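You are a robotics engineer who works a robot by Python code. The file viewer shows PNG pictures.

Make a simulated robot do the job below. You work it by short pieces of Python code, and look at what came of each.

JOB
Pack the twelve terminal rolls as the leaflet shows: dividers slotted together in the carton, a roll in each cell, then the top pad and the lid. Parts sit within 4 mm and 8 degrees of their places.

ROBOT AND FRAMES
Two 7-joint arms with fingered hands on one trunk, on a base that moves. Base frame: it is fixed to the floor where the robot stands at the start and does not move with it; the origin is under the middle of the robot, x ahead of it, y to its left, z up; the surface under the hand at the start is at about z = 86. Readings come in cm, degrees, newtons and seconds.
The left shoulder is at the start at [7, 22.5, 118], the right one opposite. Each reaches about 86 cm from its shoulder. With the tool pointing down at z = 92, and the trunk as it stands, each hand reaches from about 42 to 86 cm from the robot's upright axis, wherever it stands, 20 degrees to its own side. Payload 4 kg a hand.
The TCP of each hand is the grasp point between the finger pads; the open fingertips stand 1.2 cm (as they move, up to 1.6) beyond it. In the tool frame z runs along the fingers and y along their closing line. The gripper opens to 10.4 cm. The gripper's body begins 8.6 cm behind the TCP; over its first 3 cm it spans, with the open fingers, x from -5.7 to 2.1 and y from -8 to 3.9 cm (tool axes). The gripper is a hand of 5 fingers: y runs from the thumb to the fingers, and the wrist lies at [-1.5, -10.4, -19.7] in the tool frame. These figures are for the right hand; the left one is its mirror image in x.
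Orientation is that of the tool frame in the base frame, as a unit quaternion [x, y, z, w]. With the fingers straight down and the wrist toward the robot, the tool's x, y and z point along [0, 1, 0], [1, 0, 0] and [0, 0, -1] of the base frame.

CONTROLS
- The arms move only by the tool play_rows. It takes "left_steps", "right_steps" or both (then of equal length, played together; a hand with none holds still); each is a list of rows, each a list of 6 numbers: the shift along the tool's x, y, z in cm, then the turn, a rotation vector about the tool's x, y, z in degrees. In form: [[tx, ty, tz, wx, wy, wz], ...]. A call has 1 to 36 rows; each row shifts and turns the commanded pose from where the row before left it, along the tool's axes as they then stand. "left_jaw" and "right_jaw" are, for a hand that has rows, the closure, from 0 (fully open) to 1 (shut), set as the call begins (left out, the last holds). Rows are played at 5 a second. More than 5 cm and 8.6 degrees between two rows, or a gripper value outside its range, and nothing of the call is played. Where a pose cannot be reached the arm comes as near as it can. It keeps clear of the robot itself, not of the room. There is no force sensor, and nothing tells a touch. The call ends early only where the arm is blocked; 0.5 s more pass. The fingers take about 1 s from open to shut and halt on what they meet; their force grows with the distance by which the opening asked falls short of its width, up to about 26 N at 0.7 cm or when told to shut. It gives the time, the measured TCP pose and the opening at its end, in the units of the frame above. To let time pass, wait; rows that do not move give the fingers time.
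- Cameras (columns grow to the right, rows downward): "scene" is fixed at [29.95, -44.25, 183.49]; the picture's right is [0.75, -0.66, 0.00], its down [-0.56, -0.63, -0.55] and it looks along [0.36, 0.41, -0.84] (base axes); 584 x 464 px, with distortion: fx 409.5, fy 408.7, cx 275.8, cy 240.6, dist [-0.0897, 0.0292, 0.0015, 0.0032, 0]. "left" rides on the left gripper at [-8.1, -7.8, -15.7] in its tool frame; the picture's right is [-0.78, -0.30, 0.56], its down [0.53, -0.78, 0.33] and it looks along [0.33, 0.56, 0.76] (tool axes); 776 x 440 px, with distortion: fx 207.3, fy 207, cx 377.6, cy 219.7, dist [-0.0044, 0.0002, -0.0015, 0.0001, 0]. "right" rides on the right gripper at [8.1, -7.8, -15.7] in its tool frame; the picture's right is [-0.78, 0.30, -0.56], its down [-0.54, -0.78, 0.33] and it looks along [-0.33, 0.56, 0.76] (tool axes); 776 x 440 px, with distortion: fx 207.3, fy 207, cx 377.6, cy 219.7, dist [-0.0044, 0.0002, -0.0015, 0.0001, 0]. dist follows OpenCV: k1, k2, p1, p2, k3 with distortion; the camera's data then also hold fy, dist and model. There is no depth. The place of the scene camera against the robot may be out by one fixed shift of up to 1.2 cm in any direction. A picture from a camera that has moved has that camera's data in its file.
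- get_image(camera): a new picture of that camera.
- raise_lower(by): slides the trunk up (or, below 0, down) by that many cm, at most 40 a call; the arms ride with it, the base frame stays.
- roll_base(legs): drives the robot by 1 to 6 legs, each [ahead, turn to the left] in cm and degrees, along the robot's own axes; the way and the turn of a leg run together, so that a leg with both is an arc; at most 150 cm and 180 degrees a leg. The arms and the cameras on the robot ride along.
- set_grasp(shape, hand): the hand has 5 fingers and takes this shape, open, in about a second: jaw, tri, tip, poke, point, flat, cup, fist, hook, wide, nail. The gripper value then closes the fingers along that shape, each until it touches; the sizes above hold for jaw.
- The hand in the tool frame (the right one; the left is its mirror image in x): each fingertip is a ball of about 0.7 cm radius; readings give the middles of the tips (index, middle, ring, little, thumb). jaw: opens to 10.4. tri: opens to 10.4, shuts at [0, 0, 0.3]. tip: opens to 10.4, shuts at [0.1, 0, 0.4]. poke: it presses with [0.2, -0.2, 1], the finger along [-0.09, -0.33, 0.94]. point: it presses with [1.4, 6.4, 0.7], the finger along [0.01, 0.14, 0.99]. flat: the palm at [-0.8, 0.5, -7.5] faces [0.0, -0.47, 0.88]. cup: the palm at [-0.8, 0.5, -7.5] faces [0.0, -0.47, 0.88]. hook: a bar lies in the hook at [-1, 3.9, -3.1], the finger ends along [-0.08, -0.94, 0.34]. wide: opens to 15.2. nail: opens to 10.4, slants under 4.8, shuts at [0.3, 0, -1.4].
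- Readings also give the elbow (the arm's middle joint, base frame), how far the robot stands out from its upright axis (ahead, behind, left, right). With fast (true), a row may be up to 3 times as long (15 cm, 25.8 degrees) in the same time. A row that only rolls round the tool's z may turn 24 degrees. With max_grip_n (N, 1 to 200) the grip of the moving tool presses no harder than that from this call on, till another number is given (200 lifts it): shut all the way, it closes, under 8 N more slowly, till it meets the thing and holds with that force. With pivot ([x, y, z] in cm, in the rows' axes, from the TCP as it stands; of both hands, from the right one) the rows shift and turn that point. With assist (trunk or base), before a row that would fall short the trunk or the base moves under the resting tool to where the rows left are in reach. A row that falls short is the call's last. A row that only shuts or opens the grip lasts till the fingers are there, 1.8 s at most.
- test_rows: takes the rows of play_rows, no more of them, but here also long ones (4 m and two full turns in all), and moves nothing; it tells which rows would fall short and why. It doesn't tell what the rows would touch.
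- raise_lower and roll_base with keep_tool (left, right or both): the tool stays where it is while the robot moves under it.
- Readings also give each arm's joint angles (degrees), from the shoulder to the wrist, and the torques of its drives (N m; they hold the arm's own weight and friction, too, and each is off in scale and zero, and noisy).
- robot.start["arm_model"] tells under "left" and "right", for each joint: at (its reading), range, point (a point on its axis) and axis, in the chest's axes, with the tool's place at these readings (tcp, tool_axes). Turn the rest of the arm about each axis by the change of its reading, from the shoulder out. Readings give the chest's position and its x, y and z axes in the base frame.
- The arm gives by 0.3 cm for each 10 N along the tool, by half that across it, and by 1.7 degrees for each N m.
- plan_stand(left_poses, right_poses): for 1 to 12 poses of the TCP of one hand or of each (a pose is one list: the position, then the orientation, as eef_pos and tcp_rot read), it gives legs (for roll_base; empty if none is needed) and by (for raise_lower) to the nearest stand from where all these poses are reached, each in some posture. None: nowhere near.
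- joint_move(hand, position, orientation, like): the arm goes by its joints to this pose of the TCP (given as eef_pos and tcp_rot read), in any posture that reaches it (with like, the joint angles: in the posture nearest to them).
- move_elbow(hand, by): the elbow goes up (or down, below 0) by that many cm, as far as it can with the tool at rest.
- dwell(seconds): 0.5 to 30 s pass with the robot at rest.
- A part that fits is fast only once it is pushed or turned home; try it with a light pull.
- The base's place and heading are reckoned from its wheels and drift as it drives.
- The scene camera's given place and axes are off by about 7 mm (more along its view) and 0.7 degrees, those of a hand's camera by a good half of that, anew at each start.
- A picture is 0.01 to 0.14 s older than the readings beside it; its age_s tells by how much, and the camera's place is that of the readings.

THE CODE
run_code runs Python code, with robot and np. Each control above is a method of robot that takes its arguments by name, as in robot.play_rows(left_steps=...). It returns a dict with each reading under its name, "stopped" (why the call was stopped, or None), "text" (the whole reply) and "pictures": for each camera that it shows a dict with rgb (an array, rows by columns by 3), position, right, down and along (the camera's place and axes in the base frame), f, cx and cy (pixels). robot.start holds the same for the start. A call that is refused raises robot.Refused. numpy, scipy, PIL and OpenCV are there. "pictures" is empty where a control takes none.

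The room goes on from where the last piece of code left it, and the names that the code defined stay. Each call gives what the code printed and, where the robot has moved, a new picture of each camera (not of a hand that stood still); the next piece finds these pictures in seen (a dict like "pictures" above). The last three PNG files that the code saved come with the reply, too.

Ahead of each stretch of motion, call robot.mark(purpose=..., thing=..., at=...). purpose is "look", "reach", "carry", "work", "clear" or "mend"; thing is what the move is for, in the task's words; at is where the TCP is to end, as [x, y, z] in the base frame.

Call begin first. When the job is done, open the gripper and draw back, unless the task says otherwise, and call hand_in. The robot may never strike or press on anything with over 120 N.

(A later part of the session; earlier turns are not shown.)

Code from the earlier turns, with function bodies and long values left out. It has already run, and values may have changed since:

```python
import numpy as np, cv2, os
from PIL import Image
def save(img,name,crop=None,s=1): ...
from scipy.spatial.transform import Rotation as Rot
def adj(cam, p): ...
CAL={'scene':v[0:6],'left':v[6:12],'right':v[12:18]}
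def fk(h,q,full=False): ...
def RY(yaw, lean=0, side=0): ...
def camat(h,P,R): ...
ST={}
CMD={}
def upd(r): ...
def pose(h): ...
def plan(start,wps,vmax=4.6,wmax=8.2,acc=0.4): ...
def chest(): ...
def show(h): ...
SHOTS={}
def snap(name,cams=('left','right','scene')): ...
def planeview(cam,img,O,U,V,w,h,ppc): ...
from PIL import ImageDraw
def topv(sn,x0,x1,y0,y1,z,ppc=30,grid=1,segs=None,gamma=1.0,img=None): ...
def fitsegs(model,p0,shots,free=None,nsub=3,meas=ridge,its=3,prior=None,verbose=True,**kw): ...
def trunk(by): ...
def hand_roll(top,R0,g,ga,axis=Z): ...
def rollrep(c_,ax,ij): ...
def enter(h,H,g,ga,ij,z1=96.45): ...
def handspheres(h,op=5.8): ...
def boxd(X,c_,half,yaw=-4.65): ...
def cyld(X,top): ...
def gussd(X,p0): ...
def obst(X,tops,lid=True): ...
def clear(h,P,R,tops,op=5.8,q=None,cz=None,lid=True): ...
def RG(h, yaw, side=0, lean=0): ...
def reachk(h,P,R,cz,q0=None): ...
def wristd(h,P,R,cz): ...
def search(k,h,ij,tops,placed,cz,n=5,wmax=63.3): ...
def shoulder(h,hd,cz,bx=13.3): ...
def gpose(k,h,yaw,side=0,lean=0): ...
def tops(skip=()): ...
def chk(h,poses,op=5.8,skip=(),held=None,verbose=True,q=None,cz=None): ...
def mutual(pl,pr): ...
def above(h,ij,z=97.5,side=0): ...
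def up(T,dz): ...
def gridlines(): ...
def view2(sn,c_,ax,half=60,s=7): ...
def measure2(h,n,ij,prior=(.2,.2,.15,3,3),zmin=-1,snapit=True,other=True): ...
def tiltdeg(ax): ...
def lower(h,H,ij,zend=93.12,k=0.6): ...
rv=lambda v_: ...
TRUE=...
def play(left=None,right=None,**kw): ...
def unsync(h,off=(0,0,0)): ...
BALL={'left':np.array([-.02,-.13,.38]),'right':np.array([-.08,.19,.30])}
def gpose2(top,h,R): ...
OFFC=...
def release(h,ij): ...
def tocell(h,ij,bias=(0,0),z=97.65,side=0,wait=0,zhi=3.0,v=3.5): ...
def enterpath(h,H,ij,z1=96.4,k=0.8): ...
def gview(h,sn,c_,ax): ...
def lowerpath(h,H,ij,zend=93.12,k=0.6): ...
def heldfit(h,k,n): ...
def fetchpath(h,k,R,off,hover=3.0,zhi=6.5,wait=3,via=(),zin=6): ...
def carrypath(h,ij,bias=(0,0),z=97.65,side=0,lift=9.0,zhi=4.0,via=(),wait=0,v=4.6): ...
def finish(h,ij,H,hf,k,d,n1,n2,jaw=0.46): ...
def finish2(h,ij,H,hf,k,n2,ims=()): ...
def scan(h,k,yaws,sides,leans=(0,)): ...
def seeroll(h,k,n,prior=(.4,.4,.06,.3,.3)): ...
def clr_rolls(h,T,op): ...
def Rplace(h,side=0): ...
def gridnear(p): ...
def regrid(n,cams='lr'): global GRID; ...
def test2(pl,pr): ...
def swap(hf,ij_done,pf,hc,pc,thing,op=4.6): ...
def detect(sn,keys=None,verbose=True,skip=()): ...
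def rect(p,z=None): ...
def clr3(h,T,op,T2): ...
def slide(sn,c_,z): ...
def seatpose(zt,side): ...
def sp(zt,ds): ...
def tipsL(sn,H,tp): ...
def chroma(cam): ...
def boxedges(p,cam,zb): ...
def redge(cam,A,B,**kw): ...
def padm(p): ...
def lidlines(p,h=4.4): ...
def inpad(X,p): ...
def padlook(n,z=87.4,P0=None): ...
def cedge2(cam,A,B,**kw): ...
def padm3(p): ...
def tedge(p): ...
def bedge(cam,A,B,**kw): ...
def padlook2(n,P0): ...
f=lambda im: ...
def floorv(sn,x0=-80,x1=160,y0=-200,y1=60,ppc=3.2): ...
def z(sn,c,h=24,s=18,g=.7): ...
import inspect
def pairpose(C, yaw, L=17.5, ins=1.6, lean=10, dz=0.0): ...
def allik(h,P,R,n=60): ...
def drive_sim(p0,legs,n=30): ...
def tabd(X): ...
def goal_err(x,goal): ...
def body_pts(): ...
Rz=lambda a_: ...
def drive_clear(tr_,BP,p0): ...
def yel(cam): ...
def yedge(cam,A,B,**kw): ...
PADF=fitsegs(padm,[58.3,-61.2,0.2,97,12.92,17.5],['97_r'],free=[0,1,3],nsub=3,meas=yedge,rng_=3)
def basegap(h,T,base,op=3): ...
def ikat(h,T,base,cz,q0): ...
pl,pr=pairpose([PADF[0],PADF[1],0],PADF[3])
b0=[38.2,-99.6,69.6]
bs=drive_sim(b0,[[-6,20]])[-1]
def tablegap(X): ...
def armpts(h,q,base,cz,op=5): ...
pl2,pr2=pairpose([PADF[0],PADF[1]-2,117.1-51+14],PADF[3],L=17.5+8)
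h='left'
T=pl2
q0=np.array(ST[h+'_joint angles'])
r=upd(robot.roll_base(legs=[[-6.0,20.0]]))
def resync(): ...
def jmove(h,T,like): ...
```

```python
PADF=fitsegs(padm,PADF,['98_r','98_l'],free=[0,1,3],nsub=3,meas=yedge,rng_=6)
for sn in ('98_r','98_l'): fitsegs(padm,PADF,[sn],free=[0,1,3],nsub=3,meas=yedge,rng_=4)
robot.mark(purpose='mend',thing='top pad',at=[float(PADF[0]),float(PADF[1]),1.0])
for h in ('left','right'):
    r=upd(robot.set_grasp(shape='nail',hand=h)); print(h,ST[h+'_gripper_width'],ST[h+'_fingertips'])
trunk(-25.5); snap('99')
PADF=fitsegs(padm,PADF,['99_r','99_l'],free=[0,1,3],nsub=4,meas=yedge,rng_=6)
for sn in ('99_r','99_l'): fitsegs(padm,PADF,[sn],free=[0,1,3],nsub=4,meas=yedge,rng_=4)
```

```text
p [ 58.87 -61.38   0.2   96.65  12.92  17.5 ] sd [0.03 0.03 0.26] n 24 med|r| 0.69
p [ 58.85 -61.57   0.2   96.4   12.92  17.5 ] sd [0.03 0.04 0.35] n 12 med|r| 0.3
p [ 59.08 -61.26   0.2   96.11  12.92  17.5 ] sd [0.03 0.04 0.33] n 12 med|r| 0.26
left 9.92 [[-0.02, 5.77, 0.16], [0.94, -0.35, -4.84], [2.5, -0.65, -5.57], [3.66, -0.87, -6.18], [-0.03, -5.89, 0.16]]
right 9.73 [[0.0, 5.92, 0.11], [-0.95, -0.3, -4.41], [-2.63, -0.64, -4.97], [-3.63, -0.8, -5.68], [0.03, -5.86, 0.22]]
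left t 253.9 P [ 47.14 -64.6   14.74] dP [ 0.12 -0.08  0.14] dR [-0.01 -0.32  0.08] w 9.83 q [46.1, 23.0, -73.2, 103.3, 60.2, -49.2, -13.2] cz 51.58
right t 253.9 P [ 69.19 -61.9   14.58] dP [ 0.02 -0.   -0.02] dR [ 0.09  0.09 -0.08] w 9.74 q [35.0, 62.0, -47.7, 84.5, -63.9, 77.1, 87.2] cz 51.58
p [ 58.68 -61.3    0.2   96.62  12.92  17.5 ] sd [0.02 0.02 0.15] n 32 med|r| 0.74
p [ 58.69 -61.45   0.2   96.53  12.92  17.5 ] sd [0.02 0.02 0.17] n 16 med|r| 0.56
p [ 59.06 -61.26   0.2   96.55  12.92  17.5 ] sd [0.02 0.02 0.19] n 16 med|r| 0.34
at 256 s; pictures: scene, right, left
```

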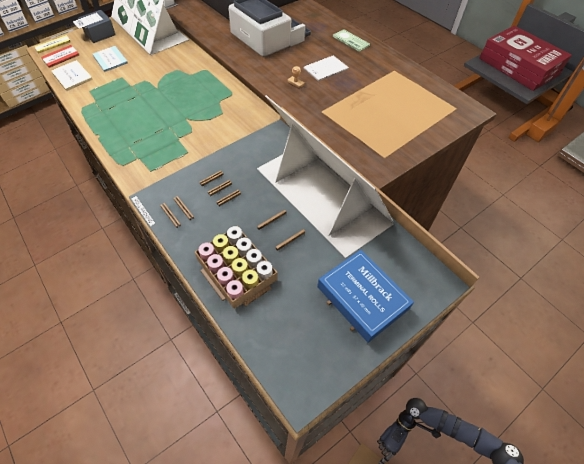

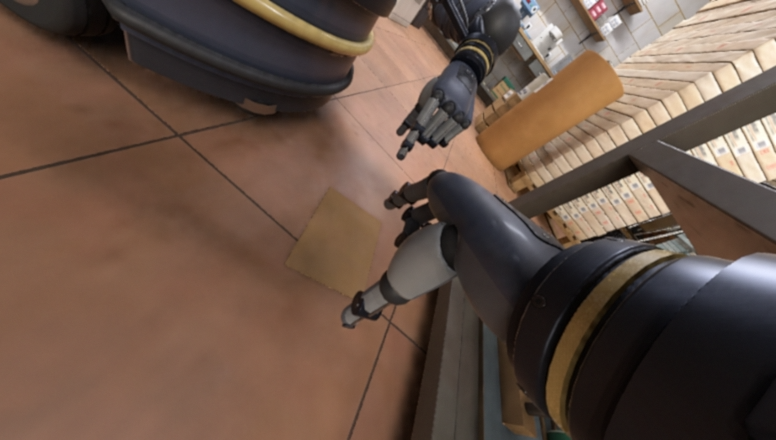

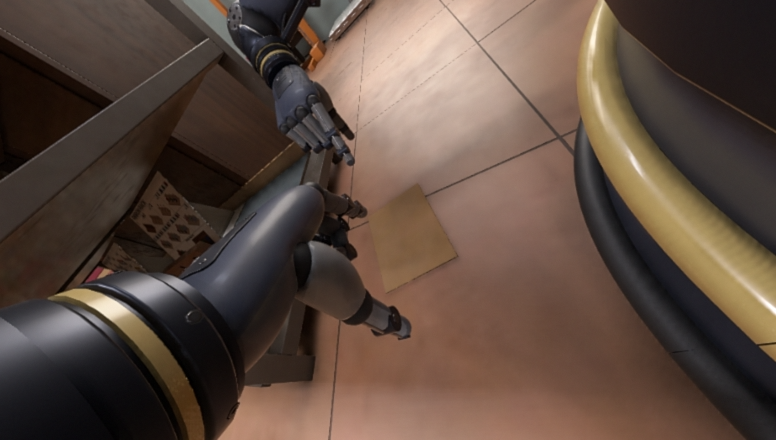

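```python
PADF[[0,1,3]]=[58.88,-61.35,96.55]
tl,tr=pairpose([PADF[0],PADF[1],3.5],PADF[3],ins=0.6)
pl_=plan(CMD['left'],[(tl[0],tl[1],0,2.0)]); pr_=plan(CMD['right'],[(tr[0],tr[1],0,2.0)])
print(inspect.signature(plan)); print(len(pl_),len(pr_),test2(pl_,pr_)); print(mutual(pl_,pr_),basegap('left',tl,ST['robot x, y, heading']))
play(left=pl_,right=pr_,left_jaw=0.71,right_jaw=0.71,max_grip_n=12)
for h in ('left','right'): print(h,ST[h+'_gripper_width'],ST[h+'_fingertips'])
snap('100')
save(SHOTS['100_r']['rgb'],'z100r.png',crop=(290,120,490,360),s=5); save(SHOTS['100_l']['rgb'],'z100l.png',crop=(280,120,480,360),s=5)
```

```text
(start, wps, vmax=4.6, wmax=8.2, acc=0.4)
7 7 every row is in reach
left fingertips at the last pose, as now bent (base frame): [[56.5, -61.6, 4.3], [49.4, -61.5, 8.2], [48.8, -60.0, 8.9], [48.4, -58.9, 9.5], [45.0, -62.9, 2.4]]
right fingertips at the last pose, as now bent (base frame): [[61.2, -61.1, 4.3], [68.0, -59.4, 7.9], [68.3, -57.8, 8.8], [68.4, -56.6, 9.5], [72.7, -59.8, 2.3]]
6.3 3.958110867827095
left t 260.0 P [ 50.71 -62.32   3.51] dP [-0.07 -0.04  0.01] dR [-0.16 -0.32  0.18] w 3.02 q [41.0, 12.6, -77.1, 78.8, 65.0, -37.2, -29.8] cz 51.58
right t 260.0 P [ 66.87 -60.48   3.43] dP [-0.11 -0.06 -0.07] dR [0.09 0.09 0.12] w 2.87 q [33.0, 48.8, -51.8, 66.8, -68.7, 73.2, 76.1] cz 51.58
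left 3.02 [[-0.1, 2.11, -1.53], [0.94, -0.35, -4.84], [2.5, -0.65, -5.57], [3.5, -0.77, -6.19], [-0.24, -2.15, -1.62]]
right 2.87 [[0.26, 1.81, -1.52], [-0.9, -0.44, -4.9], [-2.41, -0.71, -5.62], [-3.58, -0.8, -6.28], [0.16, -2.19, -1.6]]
at 260 s; pictures: scene, right, left, z100r.png, z100l.png
```

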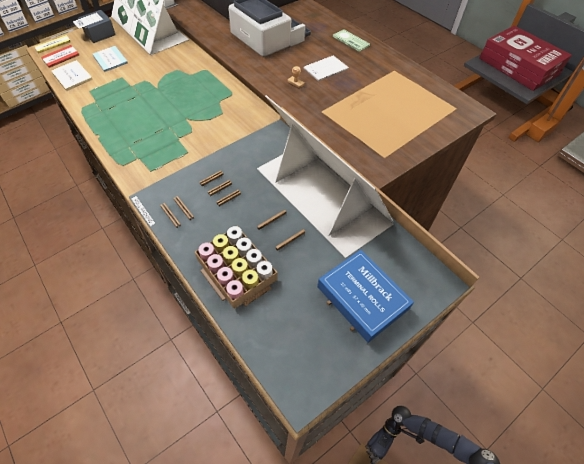

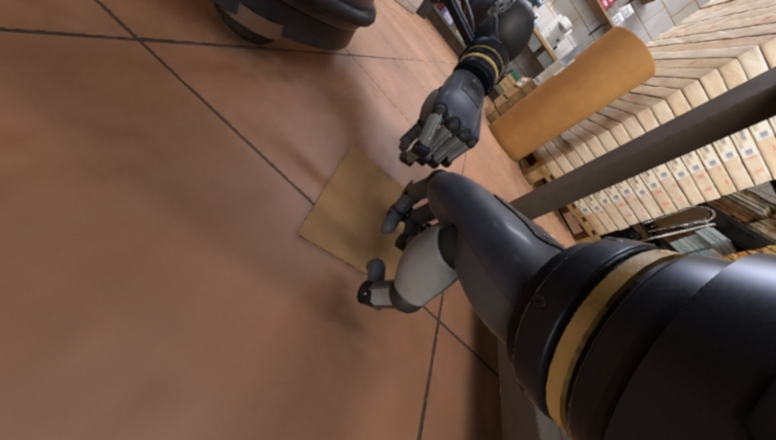

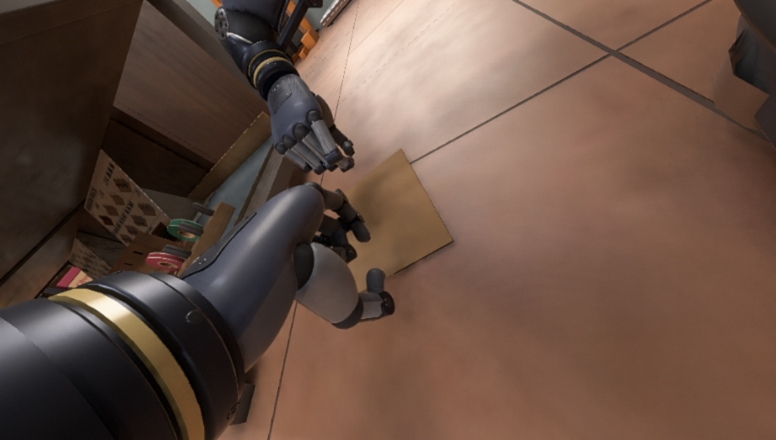

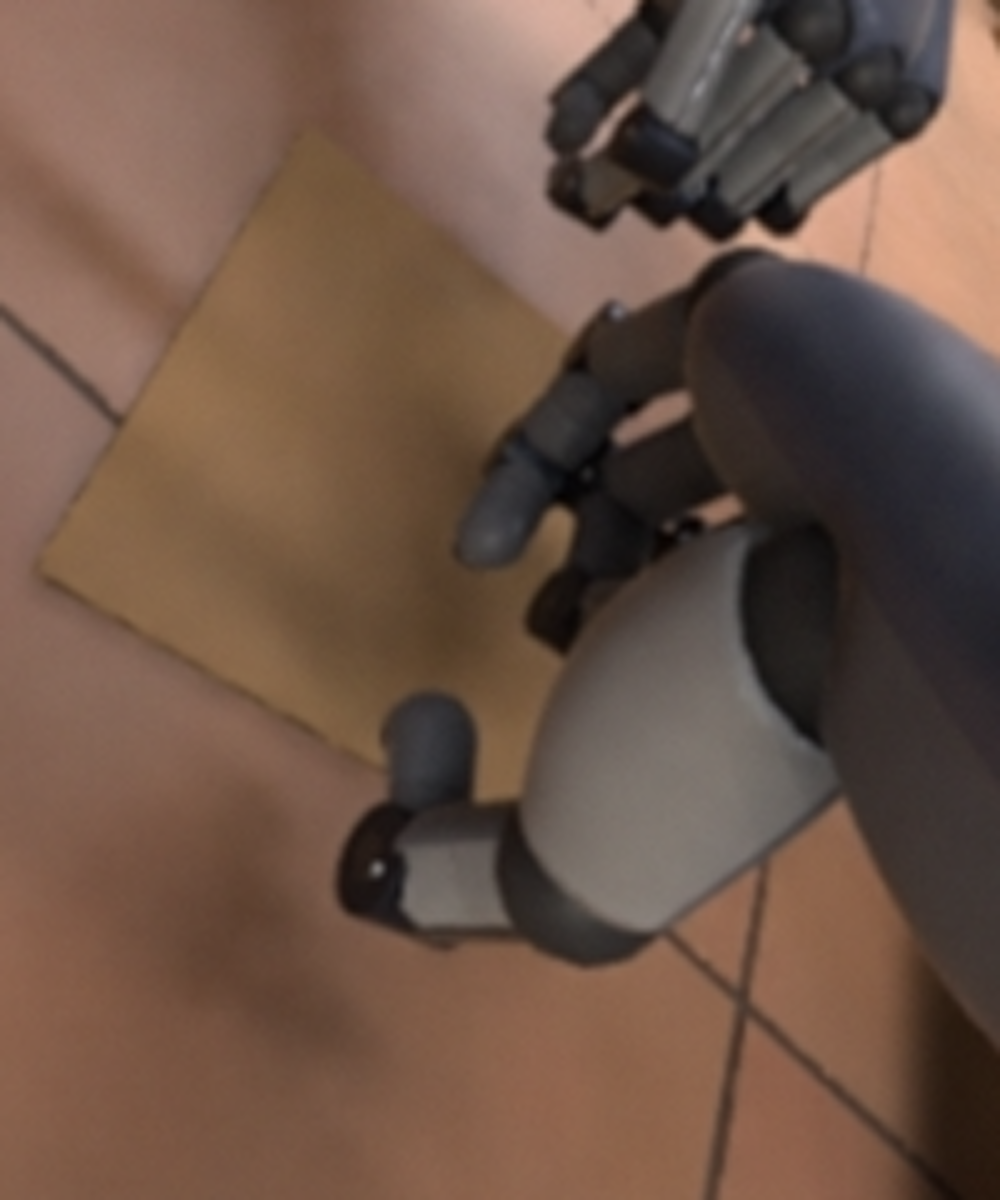

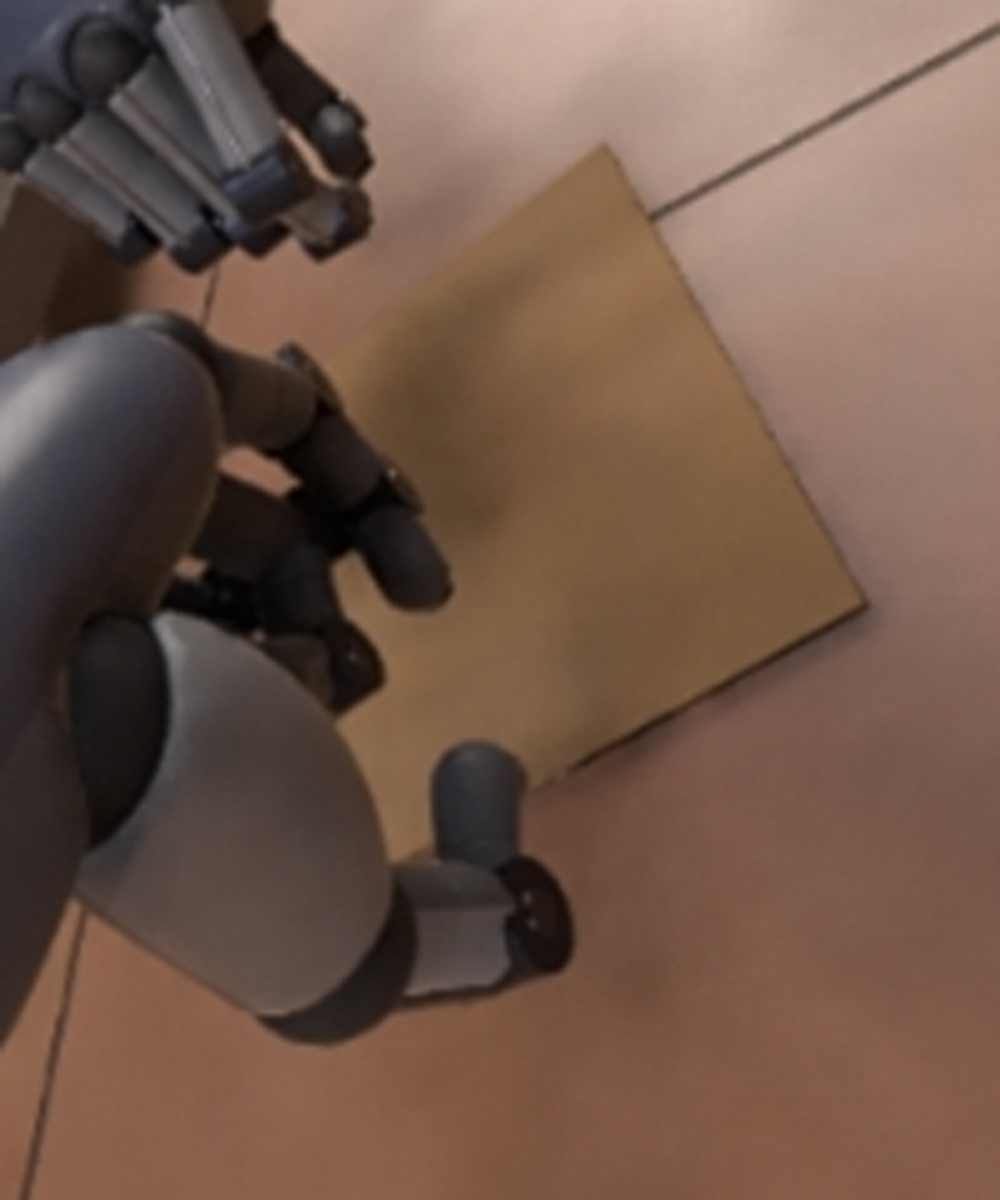

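```python
ims=[]
for h in ('right','left'):
    cn=adj(camat(h,np.zeros(3),np.eye(3)),CAL[h]); img=SHOTS['100_'+h[0]]['rgb']; x0=ST[h+'_fingertips'][4][0]; ppc=60
    im=planeview(cn,img,np.array([x0,-7.,-5.5]),np.array([0,1.,0]),np.array([0,0,1.]),12,6.5,ppc); im=(255*(im/255.)**0.6).astype(np.uint8)
    I=Image.fromarray(im); d_=ImageDraw.Draw(I)
    for yy in range(-7,6):
        d_.text(((yy+7)*ppc,1),str(yy),fill=(255,255,0))
        for zz in range(-5,2): a_,b_=(yy+7)*ppc,(zz+5.5)*ppc; d_.ellipse([a_-1,b_-1,a_+1,b_+1],fill=(0,255,255))
    for zz in range(-5,2): d_.text((1,(zz+5.5)*ppc),str(zz),fill=(255,255,0))
    for k in (0,4):
        t_=ST[h+'_fingertips'][k]; a_,b_=(t_[1]+7)*ppc,(t_[2]+5.5)*ppc; d_.ellipse([a_-4,b_-4,a_+4,b_+4],outline=(255,0,0))
    ims.append(np.array(I)); print(h,cn['position'])
Image.fromarray(np.vstack(ims)).save('nailside.png')
for sn in ('100_r','100_l'): fitsegs(padm,PADF,[sn],free=[0,1,3],nsub=5,meas=yedge,rng_=4,verbose=2)
```

```text
right [  7.9   -8.19 -15.74]
left [ -8.3   -7.74 -15.78]
p [ 58.59 -61.44   0.2   96.59  12.92  17.5 ] sd [0.02 0.01 0.12] n 14 med|r| 0.18
  100_r [(0, -2.46), (0, -3.01), (1, 0.09), (1, 0.19), (1, -0.17), (2, -0.09), (2, 0.06), (2, 0.05), (2, -0.08), (2, 0.02), (3, 1.84), (3, 1.78), (3, 1.66), (3, 1.5)]
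p [ 59.35 -61.13   0.2   96.55  12.92  17.5 ] sd [0.04 0.01 0.13] n 18 med|r| 0.27
  100_l [(0, -0.78), (0, -2.19), (0, -2.7), (0, -2.96), (1, 0.29), (1, 0.09), (1, 0.25), (1, 0.06), (1, -0.06), (2, -0.11), (2, 0.02), (2, -0.14), (2, 0.1), (2, -0.04), (3, 2.5), (3, 2.38), (3, 2.43), (3, 2.54)]
at 260 s; pictures: nailside.png
```

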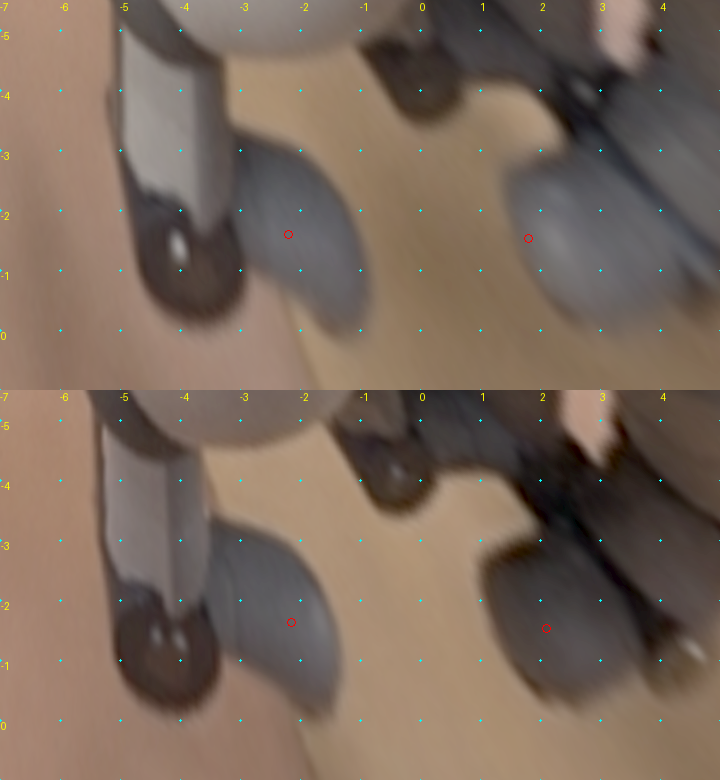

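```python
pj=fitsegs(padm,PADF,['100_r','100_l'],free=[0,1,2,3],nsub=5,meas=yedge,rng_=4,verbose=2)
for sn in ('100_r','100_l'): fitsegs(padm,pj,[sn],free=[0,1,2,3],nsub=5,meas=yedge,rng_=3,verbose=1)
fitsegs(padm,pj,['99_r','99_l'],free=[0,1,2,3],nsub=5,meas=yedge,rng_=3,verbose=1)
fitsegs(padm,pj,['98_r','98_l'],free=[0,1,2,3],nsub=5,meas=yedge,rng_=3,verbose=1)
A=topv('100_r',46,72,-71,-51,pj[2],ppc=30,grid=1,segs=padm(pj),gamma=.7); B=topv('100_l',46,72,-71,-51,pj[2],ppc=30,grid=1,segs=padm(pj),gamma=.7); Image.fromarray(np.hstack([A,B])).save('fl100.png')
print(OFFC if 'OFFC' in globals() else '', BALL)
```

```text
p [ 58.96 -62.47   0.63  96.69  12.92  17.5 ] sd [0.01 0.03 0.01 0.15] n 28 med|r| 0.23
  100_r [(0, 1.14), (0, -1.18), (0, -2.42), (1, -4.23), (1, -0.02), (1, 0.3), (1, 0.15), (1, -0.14), (3, 0.23), (3, 0.16), (3, 0.24), (3, 0.01), (3, 0.02)]
  100_l [(0, 0.09), (0, -0.02), (0, 3.62), (0, 3.85), (0, -0.85), (1, -0.23), (1, -0.23), (1, -0.44), (1, -0.54), (1, -0.75), (3, -0.18), (3, -0.16), (3, -0.25), (3, 0.02), (3, 0.1)]
p [ 59.05 -62.76   0.68  96.18  12.92  17.5 ] sd [0.03 0.06 0.03 0.26] n 13 med|r| 0.12
p [ 59.03 -62.35   0.5   96.73  12.92  17.5 ] sd [0.03 0.04 0.04 0.15] n 14 med|r| 0.11
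p [ 59.01 -62.65   0.61  96.46  12.92  17.5 ] sd [0.01 0.04 0.02 0.14] n 21 med|r| 0.04
p [ 58.99 -61.56   0.7   96.54  12.92  17.5 ] sd [0.02 0.03 0.04 0.17] n 40 med|r| 0.21
{'right': array([-0.1 , -0.17, -0.13]), 'left': array([-0.01, -0.07,  0.09])} {'left': array([-0.02, -0.13,  0.38]), 'right': array([-0.08,  0.19,  0.3 ])}
at 260 s; pictures: fl100.png
```

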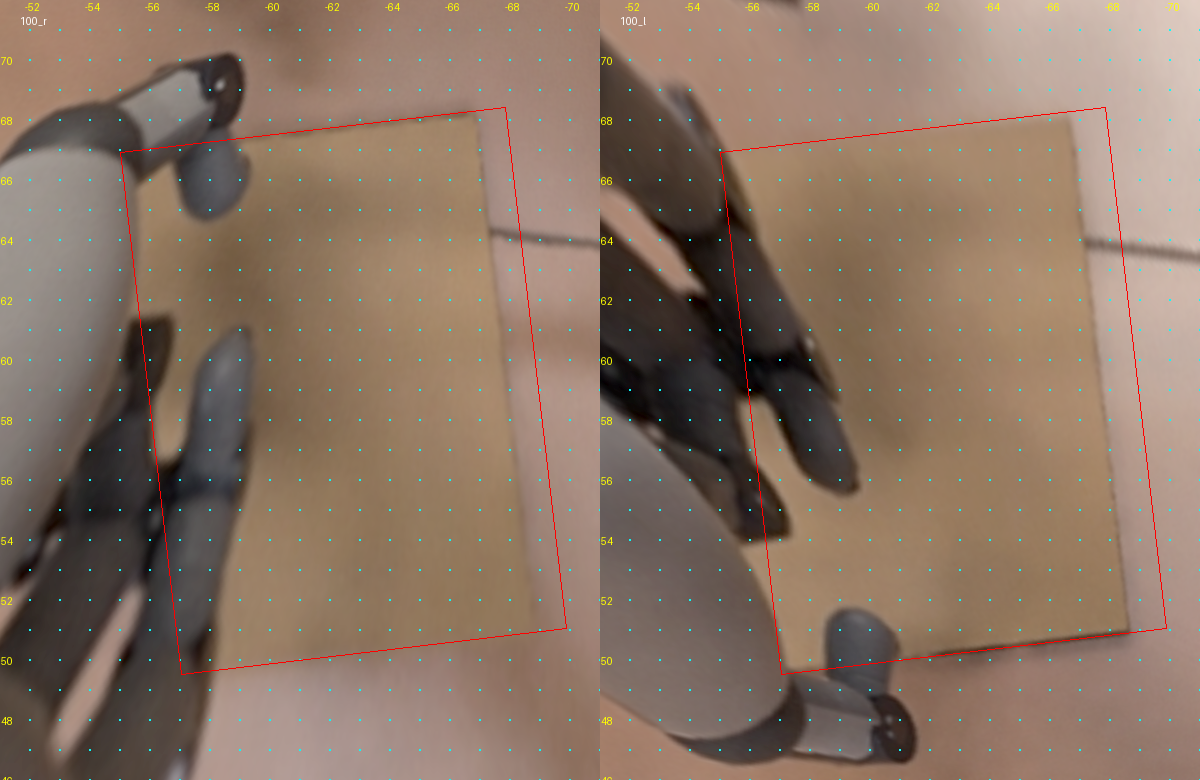

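```python
def padv(p):
    C=rect(p); mixp=lambda A,B,s:A+(B-A)*s
    return [(mixp(C[1],C[2],.55),C[2]),(mixp(C[2],C[3],.03),mixp(C[2],C[3],.97)),(C[3],mixp(C[3],C[0],.45))]
pj=fitsegs(padv,[58.96,-61.35,0.55,96.6,12.92,17.5],['100_r','100_l'],free=[0,1,2,3],nsub=4,meas=yedge,rng_=3,verbose=2)
for sn in ('100_r','100_l'): fitsegs(padv,pj,[sn],free=[0,1,2,3],nsub=4,meas=yedge,rng_=3,verbose=1)
fitsegs(padv,pj,['100_r','100_l'],free=[0,1,2,3,5],nsub=4,meas=yedge,rng_=3,verbose=1)
fitsegs(padv,pj,['99_r','99_l'],free=[0,1,2,3],nsub=4,meas=yedge,rng_=3,verbose=1)
def tipw(h,k=4):
    P,R=pose(h); return P+R@np.array(ST[h+'_fingertips'][k])
def inp(X,p=None):
    p=PADF if p is None else p; return Rz(p[3]).T@(np.array(X)-[p[0],p[1],0])
PADF=pj.copy()
for h in ('left','right'): print(h,inp(tipw(h)),inp(tipw(h,0)),ST[h+'_joint torques'])
```

```text
p [ 58.86 -61.44   0.64  96.52  12.92  17.5 ] sd [0.01 0.01 0.01 0.15] n 24 med|r| 0.22
  100_r [(0, 0.24), (0, 0.23), (0, -0.0), (0, -0.09), (1, -0.04), (1, 0.15), (1, 0.01), (1, 0.14), (2, 0.22), (2, 0.23), (2, 0.05), (2, 0.33)]
  100_l [(0, -0.52), (0, -0.66), (0, -0.64), (0, -0.8), (1, -1.57), (1, -1.73), (1, -1.88), (1, -2.1), (2, -0.06), (2, -0.05), (2, 0.02), (2, -0.08)]
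p [ 58.91 -61.44   0.71  96.53  12.92  17.5 ] sd [0.03 0.01 0.03 0.15] n 12 med|r| 0.09
p [ 58.94 -61.2    0.46  96.56  12.92  17.5 ] sd [0.03 0.01 0.03 0.13] n 12 med|r| 0.02
p [ 58.86 -61.44   0.65  96.52  12.92  17.51] sd [0.01 0.01 0.02 0.15 0.03] n 24 med|r| 0.19
p [ 58.88 -61.46   0.61  96.46  12.92  17.5 ] sd [0.02 0.02 0.02 0.2 ] n 24 med|r| 0.09
left [-0.2  10.6   4.72] [-0.04  6.39  5.39] [11.51, -2.44, 4.75, 5.31, 0.19, 0.92, 0.02]
right [ -0.11 -10.51   4.62] [-0.23 -6.55  5.24] [12.3, 7.38, 4.93, 2.62, 0.73, 0.16, -0.03]
at 260 s; pictures: none, as the robot has not moved
```

```python
PADF[[0,1,3]]=[58.92,-61.44,96.54]
def padw(a_,b_,z_,p=None):
    p=PADF if p is None else p; return Rz(p[3])@np.array([a_,b_,z_])+[p[0],p[1],0]
TIP={'left':np.array([-0.2,-2.76,-1.58]),'right':np.array([0.14,-2.8,-1.58])}; SG={'left':1,'right':-1}; AOFF={'left':0.2,'right':0.0}
def thumbpose(h,b_,z_,lean=9):
    R=RY(PADF[3]-90*SG[h],lean); return padw(AOFF[h],SG[h]*b_,z_)-R@TIP[h],R
tl=thumbpose('left',10.4,1.05); tr=thumbpose('right',10.4,1.2)
pl_=plan(CMD['left'],[(*up(tl,0.8),0.3,1.2),(*tl,0,0.4)]); pr_=plan(CMD['right'],[(*up(tr,0.8),0.3,1.2),(*tr,0,0.4)])
print(len(pl_),len(pr_),test2(pl_,pr_)[:60],basegap('left',tl,ST['robot x, y, heading']))
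play(left=pl_,right=pr_,left_jaw=0.596,right_jaw=0.596,max_grip_n=200)
def rep():
    for h in ('left','right'): print(h,'w',ST[h+'_gripper_width'],'tips',ST[h+'_fingertips'][0],ST[h+'_fingertips'][4],'thumb',inp(tipw(h)),'index',inp(tipw(h,0)),'tq',ST[h+'_joint torques'])
rep(); snap('101')
def zooms(n,s=5):
    A=cv2.resize(SHOTS[n+'_r']['rgb'][140:350,280:440],None,fx=s,fy=s,interpolation=cv2.INTER_CUBIC); B=cv2.resize(SHOTS[n+'_l']['rgb'][140:350,320:480],None,fx=s,fy=s,interpolation=cv2.INTER_CUBIC)
    Image.fromarray((255*(np.hstack([B,A])/255.)**0.7).astype(np.uint8)).save('zz%s.png'%n)
zooms('101')
```

```text
5 5 every row is in reach
left fingertips at the last pose, as n 4.495773459859464
left t 261.5 P [ 51.55 -61.88  -0.05] dP [0.05 0.01 0.03] dR [-0.03 -0.1   0.12] w 4.22 q [39.9, 8.5, -77.9, 69.9, 68.2, -34.8, -36.3] cz 51.58
right t 261.5 P [ 66.26 -60.57   0.12] dP [ 0.02 -0.11  0.04] dR [0.02 0.43 0.21] w 4.32 q [32.5, 45.0, -53.0, 61.6, -70.1, 71.5, 73.1] cz 51.58
left w 4.22 tips [-0.03, 2.82, -1.45] [-0.08, -2.9, -1.36] thumb [ 0.32 10.45  0.83] index [0.38 4.82 1.83] tq [11.77, -3.05, 4.59, 5.18, 0.2, 0.8, 0.04]
right w 4.32 tips [0.05, 2.84, -1.42] [0.24, -2.78, -1.43] thumb [ -0.2  -10.37   1.08] index [-0.03 -4.82  1.99] tq [12.62, 6.09, 4.35, 2.5, 0.81, 0.19, -0.11]
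at 261 s; pictures: scene, right, left, zz101.png
```

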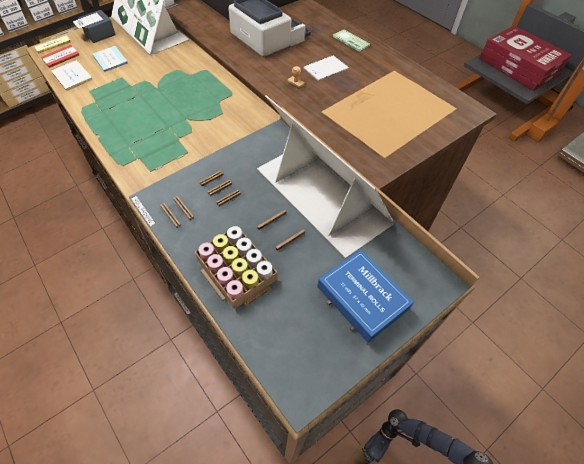

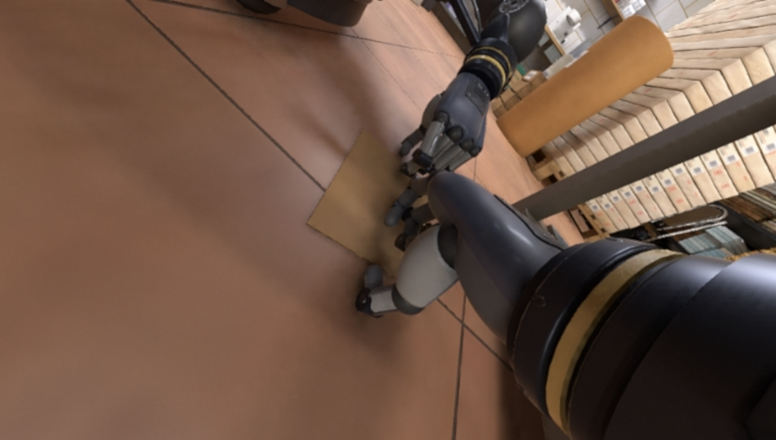

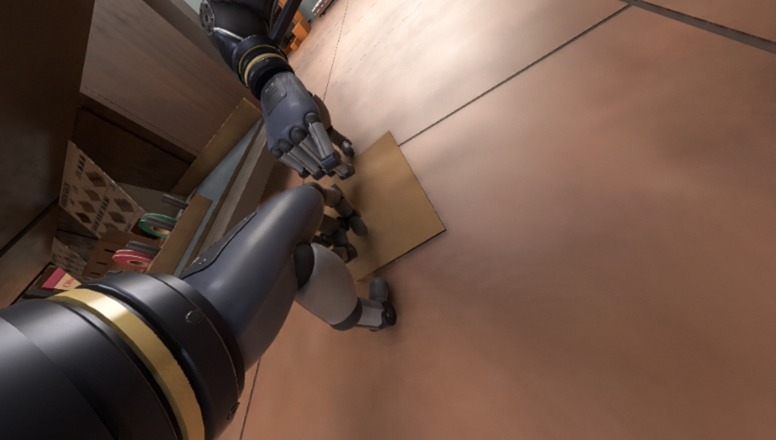

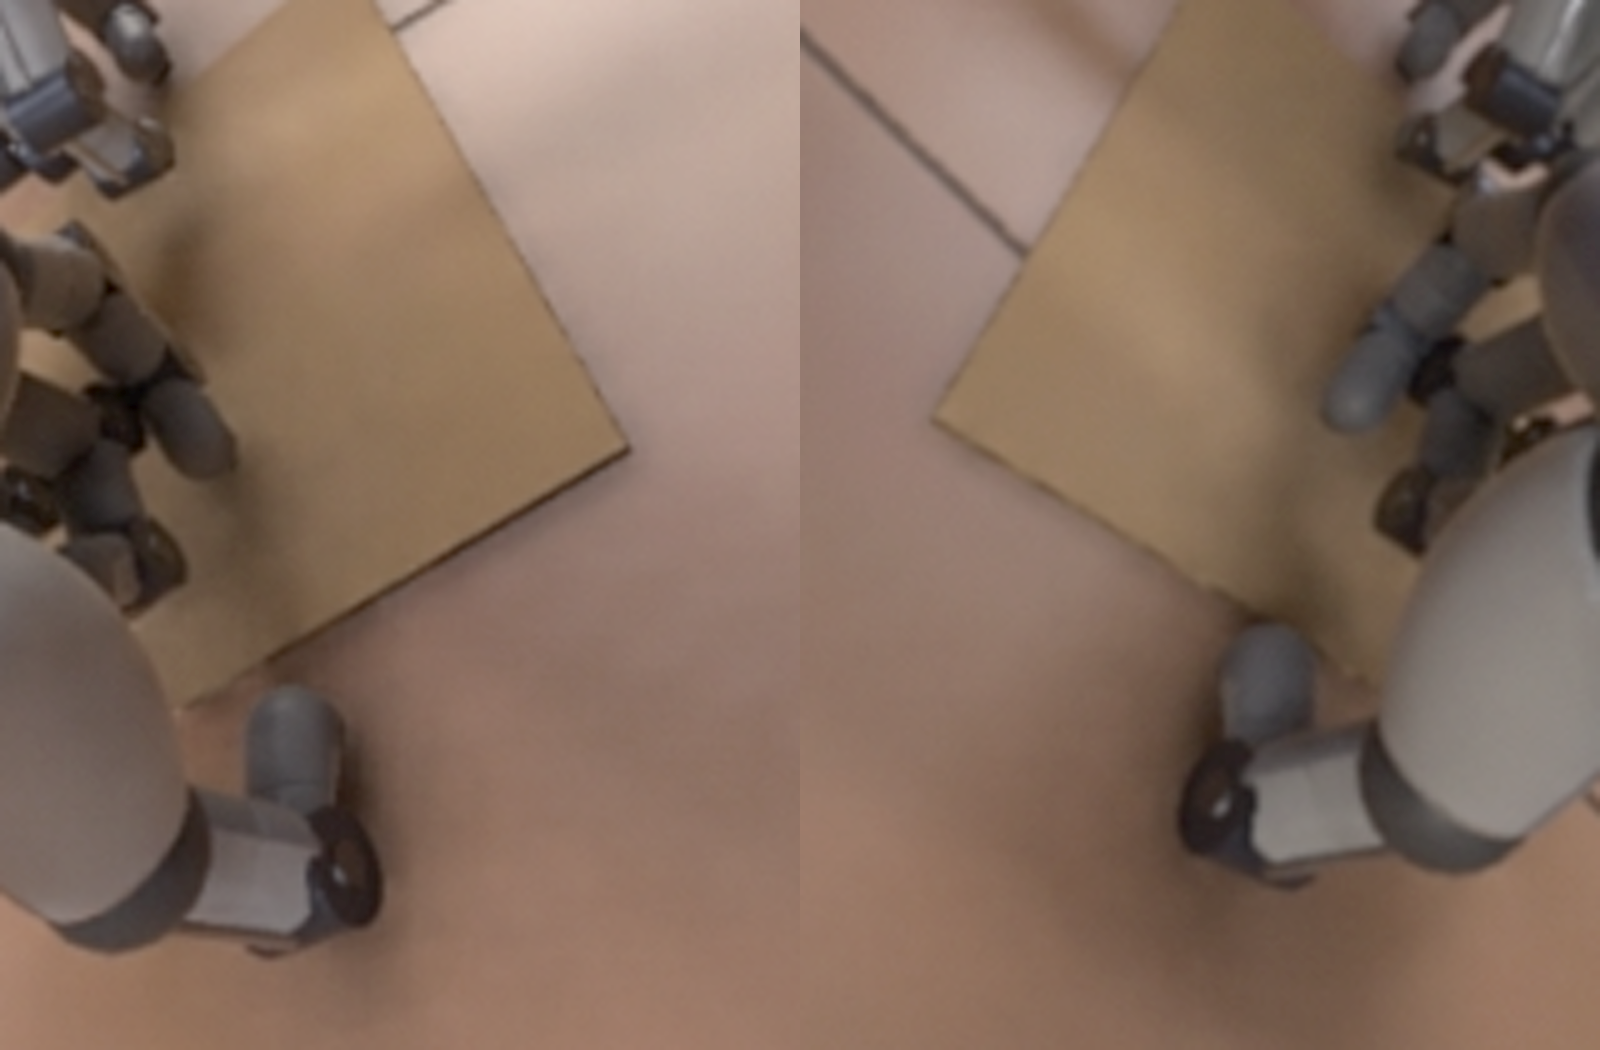

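```python
def shift(h,da=0,db=0,dz=0,T=None):
    T=CMD[h] if T is None else T
    return T[0]+Rz(PADF[3])@np.array([da,SG[h]*db,dz]),T[1]
def wrench(h,tq0,q=None):
    q=np.array(ST[h+'_joint angles']) if q is None else q
    P,R,Ps,As=fk(h,q,True); P=P+R@np.array(ST[h+'_fingertips'][4]); J=np.cross(As,P-Ps)/100
    F=np.linalg.lstsq(J,-(np.array(ST[h+'_joint torques'])-tq0),rcond=None)[0]
    return Rz(PADF[3]).T@chest()[1]@F
TQ0={h:np.array(ST[h+'_joint torques']) for h in SG}
play(left=[shift('left',0,-.15,-.15),shift('left',0,-.3,-.3)],right=[shift('right',0,-.1,-.2),shift('right',0,-.2,-.4)])
rep(); print([wrench(h,TQ0[h]) for h in SG])
```

```text
left t 262.3 P [ 51.74 -61.92  -0.23] dP [-0.05 -0.07  0.15] dR [-0.13  0.14  0.12] w 4.22 q [39.9, 7.9, -78.0, 69.0, 68.3, -34.7, -36.6] cz 51.59
right t 262.3 P [ 65.91 -60.44  -0.24] dP [-0.13  0.04  0.08] dR [0.1  0.35 0.2 ] w 4.32 q [32.5, 44.4, -53.2, 61.0, -70.3, 71.3, 72.8] cz 51.59
left w 4.22 tips [-0.03, 2.82, -1.45] [-0.04, -2.9, -1.56] thumb [ 0.3  10.29  0.87] index [0.32 4.62 1.64] tq [11.63, -4.17, 3.71, 4.35, 0.13, 0.87, -0.01]
right w 4.32 tips [0.05, 2.84, -1.42] [0.24, -2.78, -1.43] thumb [ -0.03 -10.03   0.72] index [ 0.13 -4.49  1.62] tq [11.92, 6.0, 4.0, 2.59, 0.57, 0.04, -0.08]
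[array([-1.69,  4.51,  4.85]), array([ 0.33, -0.2 ,  1.14])]
at 262 s; pictures: scene, right
```

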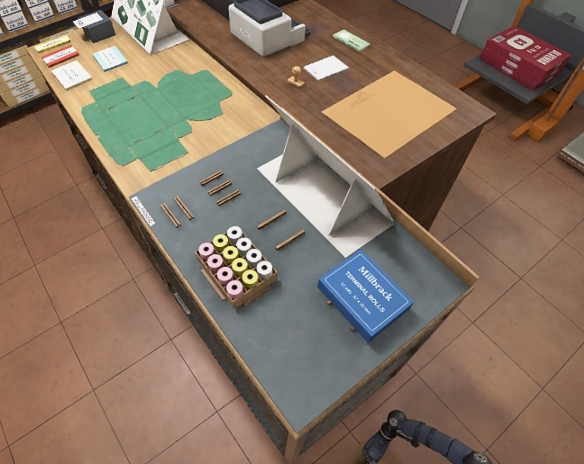

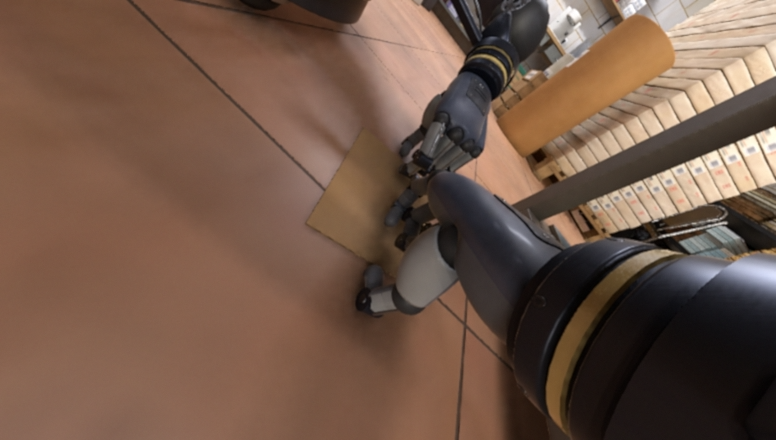

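```python
play(right=[shift('right',0,0,-.15),shift('right',0,0,-.3)])
rep(); print([wrench(h,TQ0[h]) for h in SG]); snap('102'); zooms('102')
for sn in ('102_r','102_l'): fitsegs(padv,[58.92,-61.35,.55,96.54,12.92,17.5],[sn],free=[0,1,2,3],nsub=4,meas=yedge,rng_=3,verbose=1)
```

```text
right t 263.2 P [ 66.08 -60.33  -0.36] dP [0.04 0.15 0.26] dR [ 0.12 -0.13  0.04] w 4.25 q [32.6, 44.5, -53.3, 61.2, -70.7, 70.8, 73.1] cz 51.59
left w 4.29 tips [-0.03, 2.82, -1.45] [-0.04, -2.9, -1.56] thumb [ 0.43 10.21  0.83] index [0.45 4.54 1.61] tq [11.42, -3.78, 3.85, 4.22, 0.23, 0.57, 0.07]
right w 4.25 tips [0.05, 2.84, -1.42] [0.24, -2.78, -1.43] thumb [  0.05 -10.21   0.62] index [ 0.23 -4.65  1.48] tq [10.31, 5.5, 3.31, 1.65, 0.02, -0.68, -0.22]
[array([-1.22,  3.3 ,  4.27]), array([-1.63,  0.1 ,  7.46])]
p [ 58.8  -61.52   0.57  96.55  12.92  17.5 ] sd [0.03 0.01 0.03 0.12] n 12 med|r| 0.07
p [ 58.88 -61.41   0.51  96.76  12.92  17.5 ] sd [0.03 0.01 0.03 0.12] n 12 med|r| 0.08
at 263 s; pictures: scene, zz102.png
```

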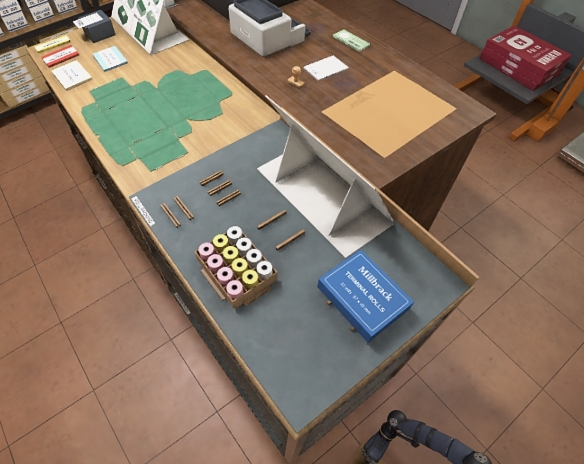

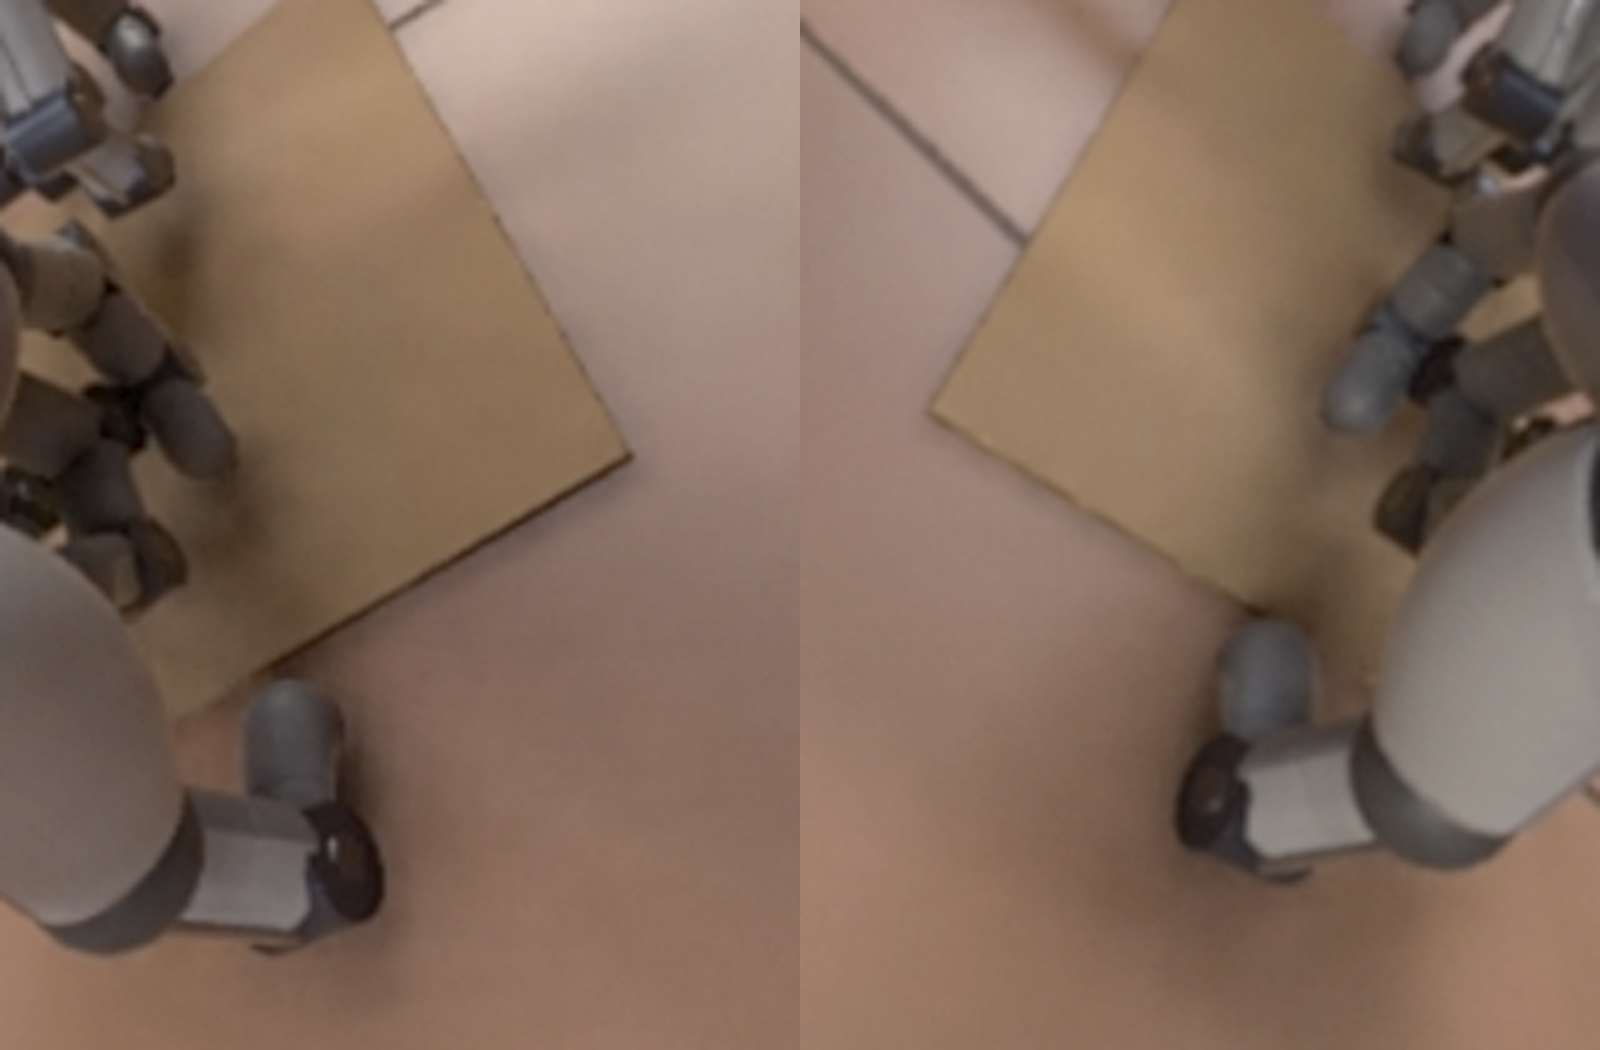

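```python
robot.mark(purpose='mend',thing='top pad',at=[float(v) for v in padw(0,0,1.0)])
pl_=[shift('left',-0.1*s_,-1.25*s_,0) for s_ in (.25,.5,.72,.9,1)]; pr_=[shift('right',0,-1.25*s_,0.08*s_) for s_ in (.25,.5,.72,.9,1)]
play(left=pl_,right=pr_)
rep(); print([wrench(h,TQ0[h]) for h in SG]); snap('103'); zooms('103')
for sn in ('103_r','103_l'): fitsegs(padv,[58.85,-61.45,.55,96.6,12.92,17.5],[sn],free=[0,1,2,3],nsub=4,meas=yedge,rng_=3,verbose=1)
```

```text
left t 264.7 P [ 52.84 -61.84  -0.2 ] dP [-0.21 -0.03  0.18] dR [-0.21  0.22  0.11] w 4.29 q [40.0, 5.9, -78.0, 67.0, 67.8, -34.7, -36.3] cz 51.58
right t 264.7 P [ 65.19 -60.41  -0.2 ] dP [0.39 0.21 0.34] dR [ 0.38 -0.53 -0.06] w 4.34 q [32.4, 44.6, -53.7, 63.0, -71.4, 69.5, 74.9] cz 51.58
left w 4.29 tips [-0.03, 2.82, -1.45] [-0.04, -2.9, -1.56] thumb [0.25 9.19 0.9 ] index [0.28 3.52 1.66] tq [11.82, -5.03, 3.89, 5.23, 0.17, 1.18, -0.02]
right w 4.34 tips [0.05, 2.84, -1.42] [0.09, -3.01, -1.53] thumb [ 0.21 -9.55  0.87] index [ 0.25 -3.75  1.62] tq [9.36, -0.31, 2.48, 3.57, 1.58, 0.12, -0.21]
[array([-1.03,  5.2 ,  3.42]), array([-1.9 , -8.57,  8.98])]
p [ 59.06 -61.48   0.6   96.62  12.92  17.5 ] sd [0.02 0.01 0.03 0.12] n 12 med|r| 0.07
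p [ 58.96 -61.34   0.41  96.65  12.92  17.5 ] sd [0.02 0.01 0.02 0.12] n 12 med|r| 0.06
at 265 s; pictures: scene, right, left, zz103.png
```

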